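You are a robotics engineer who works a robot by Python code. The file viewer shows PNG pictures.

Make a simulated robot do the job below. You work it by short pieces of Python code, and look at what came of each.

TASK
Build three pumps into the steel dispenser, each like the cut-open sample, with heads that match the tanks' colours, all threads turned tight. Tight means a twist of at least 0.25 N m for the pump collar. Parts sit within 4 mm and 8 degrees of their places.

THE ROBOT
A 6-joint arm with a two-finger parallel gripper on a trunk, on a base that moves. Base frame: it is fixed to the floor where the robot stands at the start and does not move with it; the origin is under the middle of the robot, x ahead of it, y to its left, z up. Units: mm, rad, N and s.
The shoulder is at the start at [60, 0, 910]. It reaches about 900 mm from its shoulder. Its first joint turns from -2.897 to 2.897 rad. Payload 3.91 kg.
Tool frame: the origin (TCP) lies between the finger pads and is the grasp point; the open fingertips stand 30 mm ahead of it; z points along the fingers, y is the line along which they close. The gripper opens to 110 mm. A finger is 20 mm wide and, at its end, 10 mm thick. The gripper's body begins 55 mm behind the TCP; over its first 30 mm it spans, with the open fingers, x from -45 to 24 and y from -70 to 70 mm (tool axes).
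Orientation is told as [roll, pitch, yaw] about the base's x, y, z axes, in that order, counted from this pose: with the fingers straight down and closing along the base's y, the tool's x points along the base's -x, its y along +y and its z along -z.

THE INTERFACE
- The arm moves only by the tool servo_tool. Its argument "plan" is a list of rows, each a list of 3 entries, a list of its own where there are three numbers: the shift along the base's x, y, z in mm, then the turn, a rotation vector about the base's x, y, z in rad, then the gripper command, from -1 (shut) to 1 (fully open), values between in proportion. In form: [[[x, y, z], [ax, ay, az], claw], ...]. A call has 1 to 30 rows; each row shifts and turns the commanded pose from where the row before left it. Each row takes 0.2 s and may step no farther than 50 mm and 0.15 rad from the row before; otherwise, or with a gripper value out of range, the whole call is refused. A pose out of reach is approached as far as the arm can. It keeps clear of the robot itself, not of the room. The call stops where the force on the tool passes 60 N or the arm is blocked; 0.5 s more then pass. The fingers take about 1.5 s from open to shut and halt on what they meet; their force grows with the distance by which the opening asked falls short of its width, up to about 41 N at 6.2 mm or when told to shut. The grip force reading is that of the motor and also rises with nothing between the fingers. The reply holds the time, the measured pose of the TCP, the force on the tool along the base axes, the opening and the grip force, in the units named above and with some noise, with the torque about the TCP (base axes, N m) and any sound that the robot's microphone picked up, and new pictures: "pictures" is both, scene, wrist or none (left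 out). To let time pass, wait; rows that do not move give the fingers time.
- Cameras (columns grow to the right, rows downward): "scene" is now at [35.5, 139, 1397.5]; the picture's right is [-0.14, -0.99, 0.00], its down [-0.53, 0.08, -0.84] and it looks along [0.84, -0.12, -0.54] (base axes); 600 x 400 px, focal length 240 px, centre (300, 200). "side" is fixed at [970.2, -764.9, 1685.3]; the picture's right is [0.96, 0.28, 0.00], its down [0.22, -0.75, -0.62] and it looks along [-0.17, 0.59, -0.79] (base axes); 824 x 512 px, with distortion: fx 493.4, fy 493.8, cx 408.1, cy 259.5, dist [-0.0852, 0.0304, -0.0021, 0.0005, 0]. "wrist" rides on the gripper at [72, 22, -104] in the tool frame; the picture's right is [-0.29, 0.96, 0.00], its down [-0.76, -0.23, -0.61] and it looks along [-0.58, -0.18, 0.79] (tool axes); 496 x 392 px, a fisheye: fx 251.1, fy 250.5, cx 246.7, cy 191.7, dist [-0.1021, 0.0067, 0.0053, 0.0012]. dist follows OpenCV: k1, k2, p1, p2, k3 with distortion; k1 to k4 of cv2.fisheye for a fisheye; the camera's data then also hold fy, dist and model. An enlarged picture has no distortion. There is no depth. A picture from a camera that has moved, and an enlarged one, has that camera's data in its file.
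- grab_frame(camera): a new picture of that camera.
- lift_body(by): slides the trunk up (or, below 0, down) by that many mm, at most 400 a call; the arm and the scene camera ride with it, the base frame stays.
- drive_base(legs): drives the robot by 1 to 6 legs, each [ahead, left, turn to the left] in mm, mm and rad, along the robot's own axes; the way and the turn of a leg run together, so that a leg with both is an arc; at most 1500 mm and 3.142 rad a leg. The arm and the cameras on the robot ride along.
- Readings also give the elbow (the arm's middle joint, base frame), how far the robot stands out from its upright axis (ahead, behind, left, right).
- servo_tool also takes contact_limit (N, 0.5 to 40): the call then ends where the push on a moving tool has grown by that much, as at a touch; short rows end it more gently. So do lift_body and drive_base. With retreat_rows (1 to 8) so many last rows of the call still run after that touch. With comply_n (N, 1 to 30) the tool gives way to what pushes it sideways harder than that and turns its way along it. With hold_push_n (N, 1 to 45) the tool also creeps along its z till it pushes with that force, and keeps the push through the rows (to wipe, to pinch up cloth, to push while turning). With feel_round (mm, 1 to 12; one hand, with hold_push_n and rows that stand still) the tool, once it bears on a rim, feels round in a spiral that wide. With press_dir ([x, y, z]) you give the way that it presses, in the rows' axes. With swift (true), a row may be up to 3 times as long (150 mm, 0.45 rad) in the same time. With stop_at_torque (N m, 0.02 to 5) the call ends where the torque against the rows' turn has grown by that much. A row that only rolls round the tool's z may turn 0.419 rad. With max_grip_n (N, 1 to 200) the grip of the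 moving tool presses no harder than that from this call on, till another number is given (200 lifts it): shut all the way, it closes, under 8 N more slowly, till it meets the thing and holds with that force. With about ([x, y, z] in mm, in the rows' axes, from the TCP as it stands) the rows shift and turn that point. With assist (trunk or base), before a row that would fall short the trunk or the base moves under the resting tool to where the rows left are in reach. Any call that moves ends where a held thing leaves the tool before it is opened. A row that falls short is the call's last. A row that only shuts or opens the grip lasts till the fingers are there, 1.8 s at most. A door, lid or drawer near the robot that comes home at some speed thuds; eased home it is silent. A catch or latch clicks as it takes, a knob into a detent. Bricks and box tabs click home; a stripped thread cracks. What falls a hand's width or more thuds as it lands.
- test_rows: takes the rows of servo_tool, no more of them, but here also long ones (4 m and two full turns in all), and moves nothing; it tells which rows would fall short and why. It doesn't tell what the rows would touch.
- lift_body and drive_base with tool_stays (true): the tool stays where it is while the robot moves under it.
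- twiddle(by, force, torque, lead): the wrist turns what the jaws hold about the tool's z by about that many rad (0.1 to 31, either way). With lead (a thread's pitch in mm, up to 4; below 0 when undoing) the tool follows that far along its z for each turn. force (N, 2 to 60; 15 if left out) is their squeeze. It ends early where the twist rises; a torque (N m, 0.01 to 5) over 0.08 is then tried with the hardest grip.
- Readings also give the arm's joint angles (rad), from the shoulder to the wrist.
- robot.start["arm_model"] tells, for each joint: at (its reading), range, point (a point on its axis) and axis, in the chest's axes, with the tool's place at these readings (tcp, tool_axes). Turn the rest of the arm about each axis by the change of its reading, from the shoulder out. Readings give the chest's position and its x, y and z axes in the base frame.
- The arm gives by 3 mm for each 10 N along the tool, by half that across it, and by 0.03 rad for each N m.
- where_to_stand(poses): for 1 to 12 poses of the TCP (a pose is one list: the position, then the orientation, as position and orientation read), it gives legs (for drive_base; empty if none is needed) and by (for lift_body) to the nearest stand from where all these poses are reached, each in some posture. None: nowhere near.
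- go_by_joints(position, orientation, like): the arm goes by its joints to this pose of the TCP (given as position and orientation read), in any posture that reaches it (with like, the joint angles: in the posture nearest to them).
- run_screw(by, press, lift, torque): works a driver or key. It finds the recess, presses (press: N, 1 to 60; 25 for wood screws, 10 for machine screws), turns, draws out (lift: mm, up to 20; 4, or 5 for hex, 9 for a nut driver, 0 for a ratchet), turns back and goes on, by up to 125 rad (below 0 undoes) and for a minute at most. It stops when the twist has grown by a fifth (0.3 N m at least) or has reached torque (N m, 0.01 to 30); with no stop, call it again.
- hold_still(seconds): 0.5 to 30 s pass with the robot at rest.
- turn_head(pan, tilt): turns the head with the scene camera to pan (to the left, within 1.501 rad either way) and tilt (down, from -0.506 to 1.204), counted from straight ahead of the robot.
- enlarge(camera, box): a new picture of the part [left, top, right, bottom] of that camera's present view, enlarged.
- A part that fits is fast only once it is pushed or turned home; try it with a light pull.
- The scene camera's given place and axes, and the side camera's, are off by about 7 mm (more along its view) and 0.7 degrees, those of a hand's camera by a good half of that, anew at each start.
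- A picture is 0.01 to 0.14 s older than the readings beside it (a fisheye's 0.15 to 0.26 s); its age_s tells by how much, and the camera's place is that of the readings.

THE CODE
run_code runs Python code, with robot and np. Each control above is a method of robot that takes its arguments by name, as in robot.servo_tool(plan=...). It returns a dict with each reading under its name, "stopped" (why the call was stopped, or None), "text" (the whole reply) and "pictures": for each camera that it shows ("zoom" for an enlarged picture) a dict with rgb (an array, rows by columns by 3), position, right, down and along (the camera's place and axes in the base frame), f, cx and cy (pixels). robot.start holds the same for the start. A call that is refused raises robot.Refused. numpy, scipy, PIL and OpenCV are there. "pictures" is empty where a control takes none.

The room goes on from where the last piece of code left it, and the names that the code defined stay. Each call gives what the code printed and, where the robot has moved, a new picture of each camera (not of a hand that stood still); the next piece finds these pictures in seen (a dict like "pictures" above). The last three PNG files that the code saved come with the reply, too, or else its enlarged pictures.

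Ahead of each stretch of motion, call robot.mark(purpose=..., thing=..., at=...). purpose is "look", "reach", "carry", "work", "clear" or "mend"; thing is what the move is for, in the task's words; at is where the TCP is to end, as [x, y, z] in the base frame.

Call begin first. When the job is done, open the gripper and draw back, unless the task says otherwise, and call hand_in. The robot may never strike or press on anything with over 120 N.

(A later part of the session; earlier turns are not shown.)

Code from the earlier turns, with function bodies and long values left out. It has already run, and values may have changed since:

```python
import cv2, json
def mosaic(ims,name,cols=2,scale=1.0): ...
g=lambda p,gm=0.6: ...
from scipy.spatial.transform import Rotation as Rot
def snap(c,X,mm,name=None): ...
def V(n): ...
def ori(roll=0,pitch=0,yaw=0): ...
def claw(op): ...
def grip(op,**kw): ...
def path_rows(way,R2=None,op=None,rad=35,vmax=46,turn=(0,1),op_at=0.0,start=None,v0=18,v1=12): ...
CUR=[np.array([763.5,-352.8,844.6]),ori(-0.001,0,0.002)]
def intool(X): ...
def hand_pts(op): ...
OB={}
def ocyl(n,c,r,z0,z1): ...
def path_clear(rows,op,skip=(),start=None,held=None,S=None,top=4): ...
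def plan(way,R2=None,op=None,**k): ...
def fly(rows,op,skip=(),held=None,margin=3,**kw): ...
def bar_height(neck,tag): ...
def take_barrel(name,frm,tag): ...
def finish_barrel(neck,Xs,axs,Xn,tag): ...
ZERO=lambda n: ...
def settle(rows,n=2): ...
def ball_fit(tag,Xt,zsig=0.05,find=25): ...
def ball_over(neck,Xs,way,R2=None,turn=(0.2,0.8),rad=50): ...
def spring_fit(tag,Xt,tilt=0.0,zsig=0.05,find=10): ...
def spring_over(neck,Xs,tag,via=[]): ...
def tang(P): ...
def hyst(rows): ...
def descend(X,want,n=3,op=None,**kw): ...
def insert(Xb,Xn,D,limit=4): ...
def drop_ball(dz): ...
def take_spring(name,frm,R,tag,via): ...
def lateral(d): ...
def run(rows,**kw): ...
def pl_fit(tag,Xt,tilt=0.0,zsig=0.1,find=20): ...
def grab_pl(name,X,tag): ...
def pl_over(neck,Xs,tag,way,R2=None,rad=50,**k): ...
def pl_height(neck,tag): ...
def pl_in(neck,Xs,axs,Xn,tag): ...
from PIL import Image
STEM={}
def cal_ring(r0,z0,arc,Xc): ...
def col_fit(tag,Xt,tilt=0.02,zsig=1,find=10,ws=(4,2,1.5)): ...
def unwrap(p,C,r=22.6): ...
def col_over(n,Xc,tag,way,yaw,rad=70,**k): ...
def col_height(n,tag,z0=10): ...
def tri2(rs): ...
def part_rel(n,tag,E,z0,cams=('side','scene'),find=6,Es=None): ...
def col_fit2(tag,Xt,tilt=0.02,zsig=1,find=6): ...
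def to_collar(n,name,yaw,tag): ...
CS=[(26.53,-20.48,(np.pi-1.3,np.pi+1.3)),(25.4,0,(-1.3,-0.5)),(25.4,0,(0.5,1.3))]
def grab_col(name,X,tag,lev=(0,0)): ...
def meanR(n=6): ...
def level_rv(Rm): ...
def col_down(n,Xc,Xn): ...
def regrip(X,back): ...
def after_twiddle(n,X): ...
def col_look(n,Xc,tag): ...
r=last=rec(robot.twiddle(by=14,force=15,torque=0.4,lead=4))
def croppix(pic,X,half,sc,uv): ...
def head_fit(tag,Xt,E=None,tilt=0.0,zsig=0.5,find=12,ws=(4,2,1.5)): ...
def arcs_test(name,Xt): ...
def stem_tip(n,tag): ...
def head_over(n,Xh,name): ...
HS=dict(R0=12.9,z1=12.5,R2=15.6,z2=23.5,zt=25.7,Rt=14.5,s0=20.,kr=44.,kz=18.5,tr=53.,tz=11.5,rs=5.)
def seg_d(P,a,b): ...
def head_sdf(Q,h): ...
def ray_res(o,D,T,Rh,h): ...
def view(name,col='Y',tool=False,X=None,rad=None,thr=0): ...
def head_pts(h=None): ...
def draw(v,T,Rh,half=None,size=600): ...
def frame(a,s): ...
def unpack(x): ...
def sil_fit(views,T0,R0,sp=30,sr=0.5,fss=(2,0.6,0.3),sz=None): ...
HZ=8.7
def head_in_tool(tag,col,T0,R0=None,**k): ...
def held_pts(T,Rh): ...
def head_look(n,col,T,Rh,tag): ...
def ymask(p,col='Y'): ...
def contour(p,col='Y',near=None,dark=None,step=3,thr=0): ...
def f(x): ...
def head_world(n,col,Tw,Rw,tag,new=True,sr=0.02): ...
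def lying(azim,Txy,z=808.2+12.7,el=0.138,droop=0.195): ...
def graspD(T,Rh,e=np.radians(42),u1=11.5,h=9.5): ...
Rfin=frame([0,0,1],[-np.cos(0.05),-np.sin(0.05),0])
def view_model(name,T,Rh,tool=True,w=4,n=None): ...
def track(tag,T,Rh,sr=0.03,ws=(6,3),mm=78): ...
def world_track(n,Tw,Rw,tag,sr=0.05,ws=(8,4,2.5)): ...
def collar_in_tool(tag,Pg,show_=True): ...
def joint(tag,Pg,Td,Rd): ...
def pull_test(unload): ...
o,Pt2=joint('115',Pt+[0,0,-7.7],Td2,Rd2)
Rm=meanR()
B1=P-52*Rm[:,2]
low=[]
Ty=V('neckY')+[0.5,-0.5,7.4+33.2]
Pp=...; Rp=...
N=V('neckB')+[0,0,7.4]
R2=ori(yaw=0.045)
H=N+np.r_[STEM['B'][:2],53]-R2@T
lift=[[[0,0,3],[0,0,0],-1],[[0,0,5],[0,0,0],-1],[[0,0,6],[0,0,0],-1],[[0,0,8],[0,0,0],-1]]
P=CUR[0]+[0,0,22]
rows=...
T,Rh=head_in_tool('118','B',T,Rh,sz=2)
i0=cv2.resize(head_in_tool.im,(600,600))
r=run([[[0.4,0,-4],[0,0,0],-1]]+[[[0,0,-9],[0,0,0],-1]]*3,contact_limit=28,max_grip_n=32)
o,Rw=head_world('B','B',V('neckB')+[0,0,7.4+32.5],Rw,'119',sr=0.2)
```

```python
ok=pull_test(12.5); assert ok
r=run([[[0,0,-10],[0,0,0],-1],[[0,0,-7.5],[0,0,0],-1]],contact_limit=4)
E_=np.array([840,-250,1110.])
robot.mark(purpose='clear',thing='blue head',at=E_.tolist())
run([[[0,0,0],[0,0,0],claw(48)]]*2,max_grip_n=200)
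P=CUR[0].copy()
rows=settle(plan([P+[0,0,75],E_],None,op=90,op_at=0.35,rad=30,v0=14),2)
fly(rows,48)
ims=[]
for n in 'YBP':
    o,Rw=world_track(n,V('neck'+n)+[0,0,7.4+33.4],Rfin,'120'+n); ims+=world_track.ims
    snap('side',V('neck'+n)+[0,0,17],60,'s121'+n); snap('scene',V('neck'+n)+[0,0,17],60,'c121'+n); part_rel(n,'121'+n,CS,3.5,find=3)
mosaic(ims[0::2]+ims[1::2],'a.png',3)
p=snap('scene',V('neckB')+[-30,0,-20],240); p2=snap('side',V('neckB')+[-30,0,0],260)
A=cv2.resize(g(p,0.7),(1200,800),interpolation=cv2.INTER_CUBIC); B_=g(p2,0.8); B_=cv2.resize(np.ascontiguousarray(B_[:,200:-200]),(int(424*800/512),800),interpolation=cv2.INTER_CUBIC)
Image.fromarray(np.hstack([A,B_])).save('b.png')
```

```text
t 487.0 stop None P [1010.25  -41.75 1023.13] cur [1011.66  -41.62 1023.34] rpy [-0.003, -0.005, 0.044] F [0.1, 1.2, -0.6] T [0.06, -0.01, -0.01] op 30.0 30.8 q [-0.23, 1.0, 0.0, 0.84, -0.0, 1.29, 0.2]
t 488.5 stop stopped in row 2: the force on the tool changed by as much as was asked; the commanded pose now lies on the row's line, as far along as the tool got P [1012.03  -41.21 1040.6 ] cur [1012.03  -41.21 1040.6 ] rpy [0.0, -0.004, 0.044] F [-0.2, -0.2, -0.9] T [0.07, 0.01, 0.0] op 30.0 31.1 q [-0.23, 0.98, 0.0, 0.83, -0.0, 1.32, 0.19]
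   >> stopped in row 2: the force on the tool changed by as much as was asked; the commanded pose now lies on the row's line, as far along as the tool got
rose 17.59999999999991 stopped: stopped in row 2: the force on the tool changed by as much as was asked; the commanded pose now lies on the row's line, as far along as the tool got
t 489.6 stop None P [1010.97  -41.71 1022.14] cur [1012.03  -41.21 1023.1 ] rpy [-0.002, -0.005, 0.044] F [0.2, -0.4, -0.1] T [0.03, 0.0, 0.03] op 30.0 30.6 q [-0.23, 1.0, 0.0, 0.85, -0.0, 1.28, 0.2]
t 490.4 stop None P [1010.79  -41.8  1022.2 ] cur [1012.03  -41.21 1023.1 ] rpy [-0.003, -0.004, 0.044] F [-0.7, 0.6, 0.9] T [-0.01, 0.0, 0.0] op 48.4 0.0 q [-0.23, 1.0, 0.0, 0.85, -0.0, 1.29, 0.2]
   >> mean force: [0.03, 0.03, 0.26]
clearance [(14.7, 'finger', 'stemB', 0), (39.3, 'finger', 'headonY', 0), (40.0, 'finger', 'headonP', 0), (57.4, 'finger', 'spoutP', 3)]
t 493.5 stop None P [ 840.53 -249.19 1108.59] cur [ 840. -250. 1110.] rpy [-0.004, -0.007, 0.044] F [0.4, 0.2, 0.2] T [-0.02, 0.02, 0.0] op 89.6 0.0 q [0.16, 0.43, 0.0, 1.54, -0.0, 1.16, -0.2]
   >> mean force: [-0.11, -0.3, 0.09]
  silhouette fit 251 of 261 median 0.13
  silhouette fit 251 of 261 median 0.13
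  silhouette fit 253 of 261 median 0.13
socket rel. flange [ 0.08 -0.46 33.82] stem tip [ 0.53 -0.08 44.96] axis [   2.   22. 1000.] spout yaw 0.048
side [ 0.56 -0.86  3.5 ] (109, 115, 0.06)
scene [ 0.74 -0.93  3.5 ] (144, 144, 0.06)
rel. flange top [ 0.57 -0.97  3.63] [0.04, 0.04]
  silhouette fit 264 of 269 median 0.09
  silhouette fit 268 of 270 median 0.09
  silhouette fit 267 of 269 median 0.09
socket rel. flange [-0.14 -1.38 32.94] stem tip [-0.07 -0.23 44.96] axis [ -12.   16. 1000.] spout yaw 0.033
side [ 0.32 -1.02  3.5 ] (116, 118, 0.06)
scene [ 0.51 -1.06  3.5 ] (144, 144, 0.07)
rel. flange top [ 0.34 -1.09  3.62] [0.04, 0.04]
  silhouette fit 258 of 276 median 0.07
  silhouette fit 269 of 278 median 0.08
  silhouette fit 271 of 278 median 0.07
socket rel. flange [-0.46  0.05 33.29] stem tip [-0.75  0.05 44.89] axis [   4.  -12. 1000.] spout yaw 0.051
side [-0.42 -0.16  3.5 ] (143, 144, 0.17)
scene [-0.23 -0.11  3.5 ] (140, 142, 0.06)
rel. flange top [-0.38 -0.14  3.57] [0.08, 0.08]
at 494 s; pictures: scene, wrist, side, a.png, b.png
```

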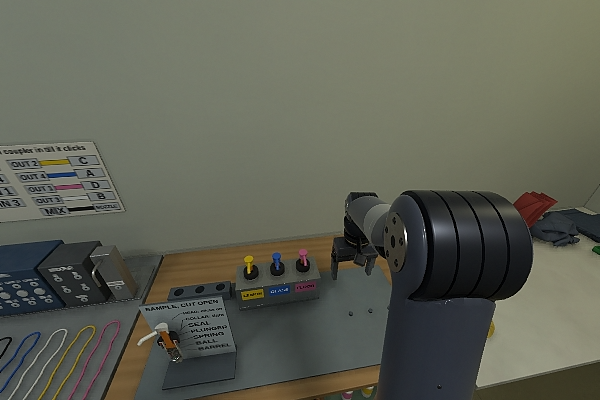

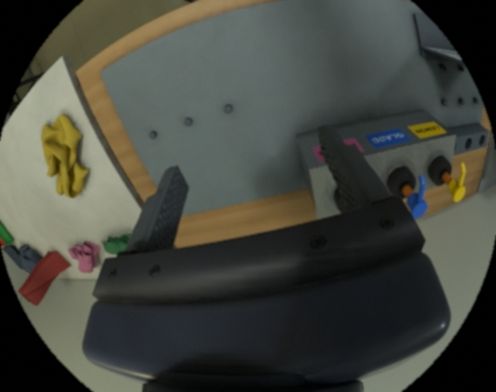

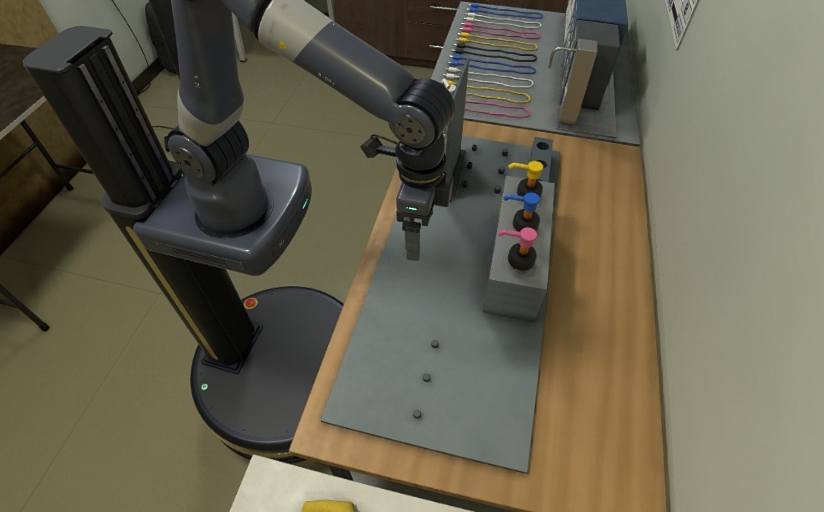

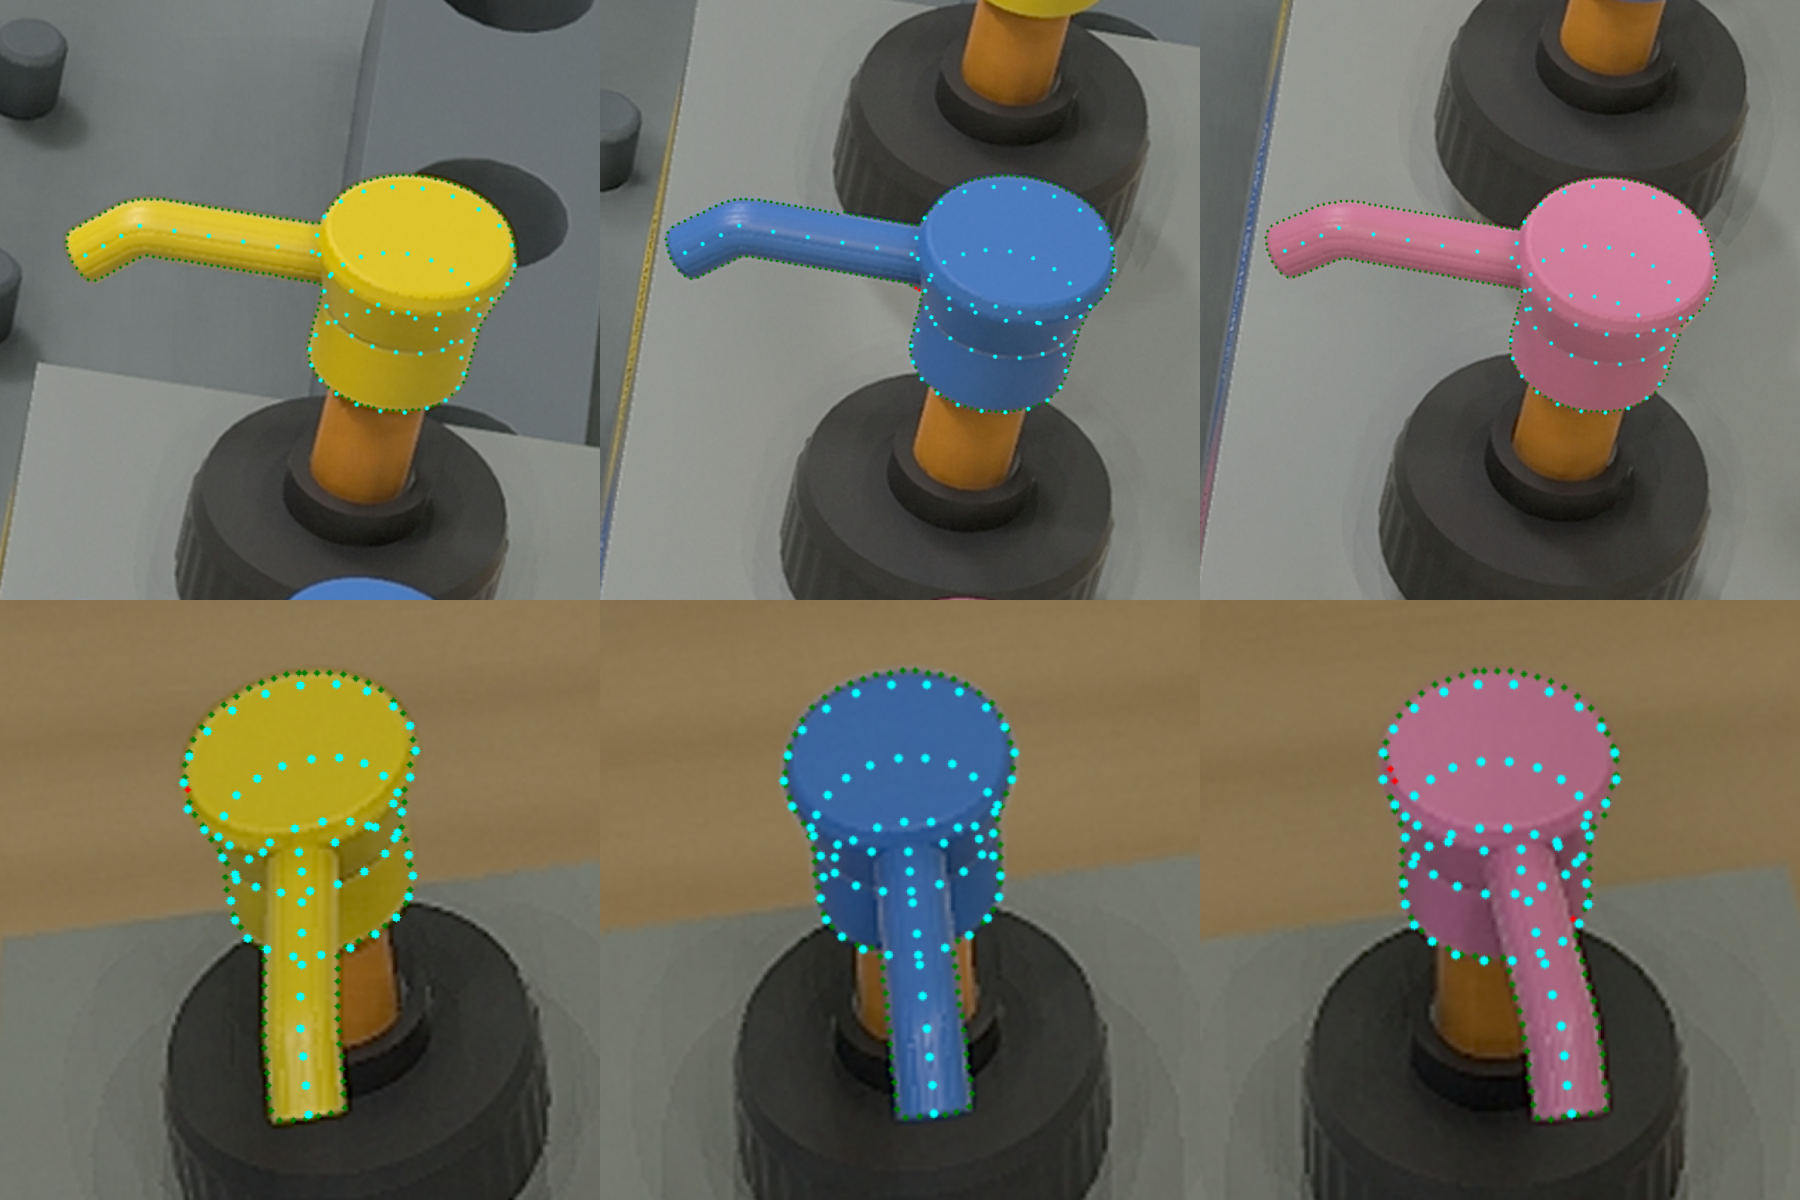

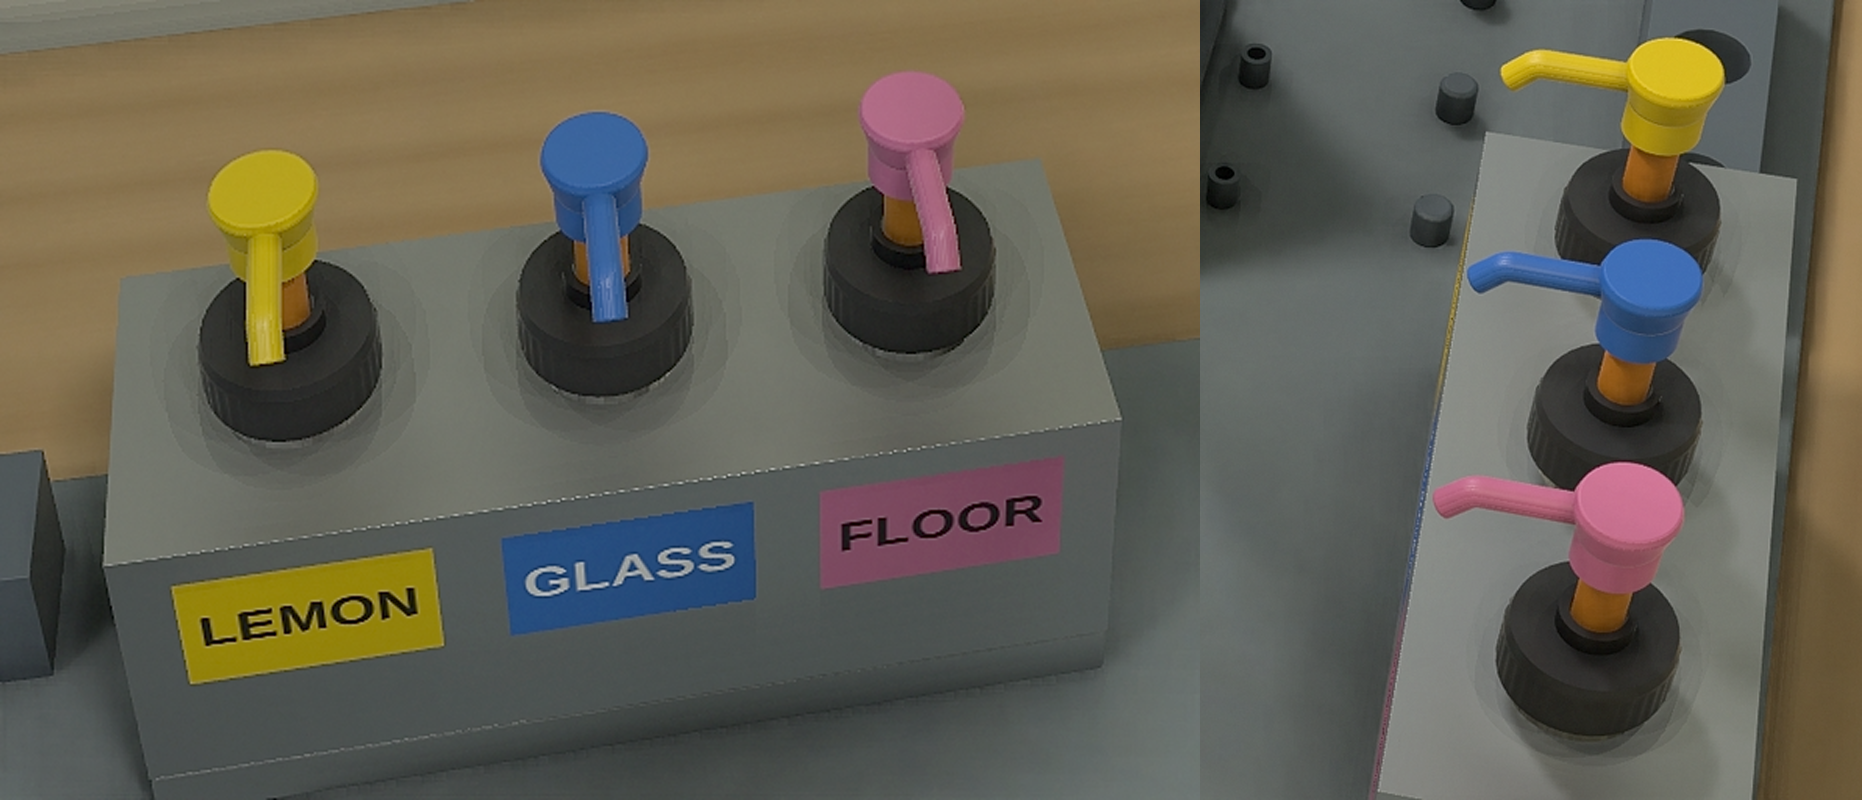

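Request:
hand_in()

```text
Handed in.
```

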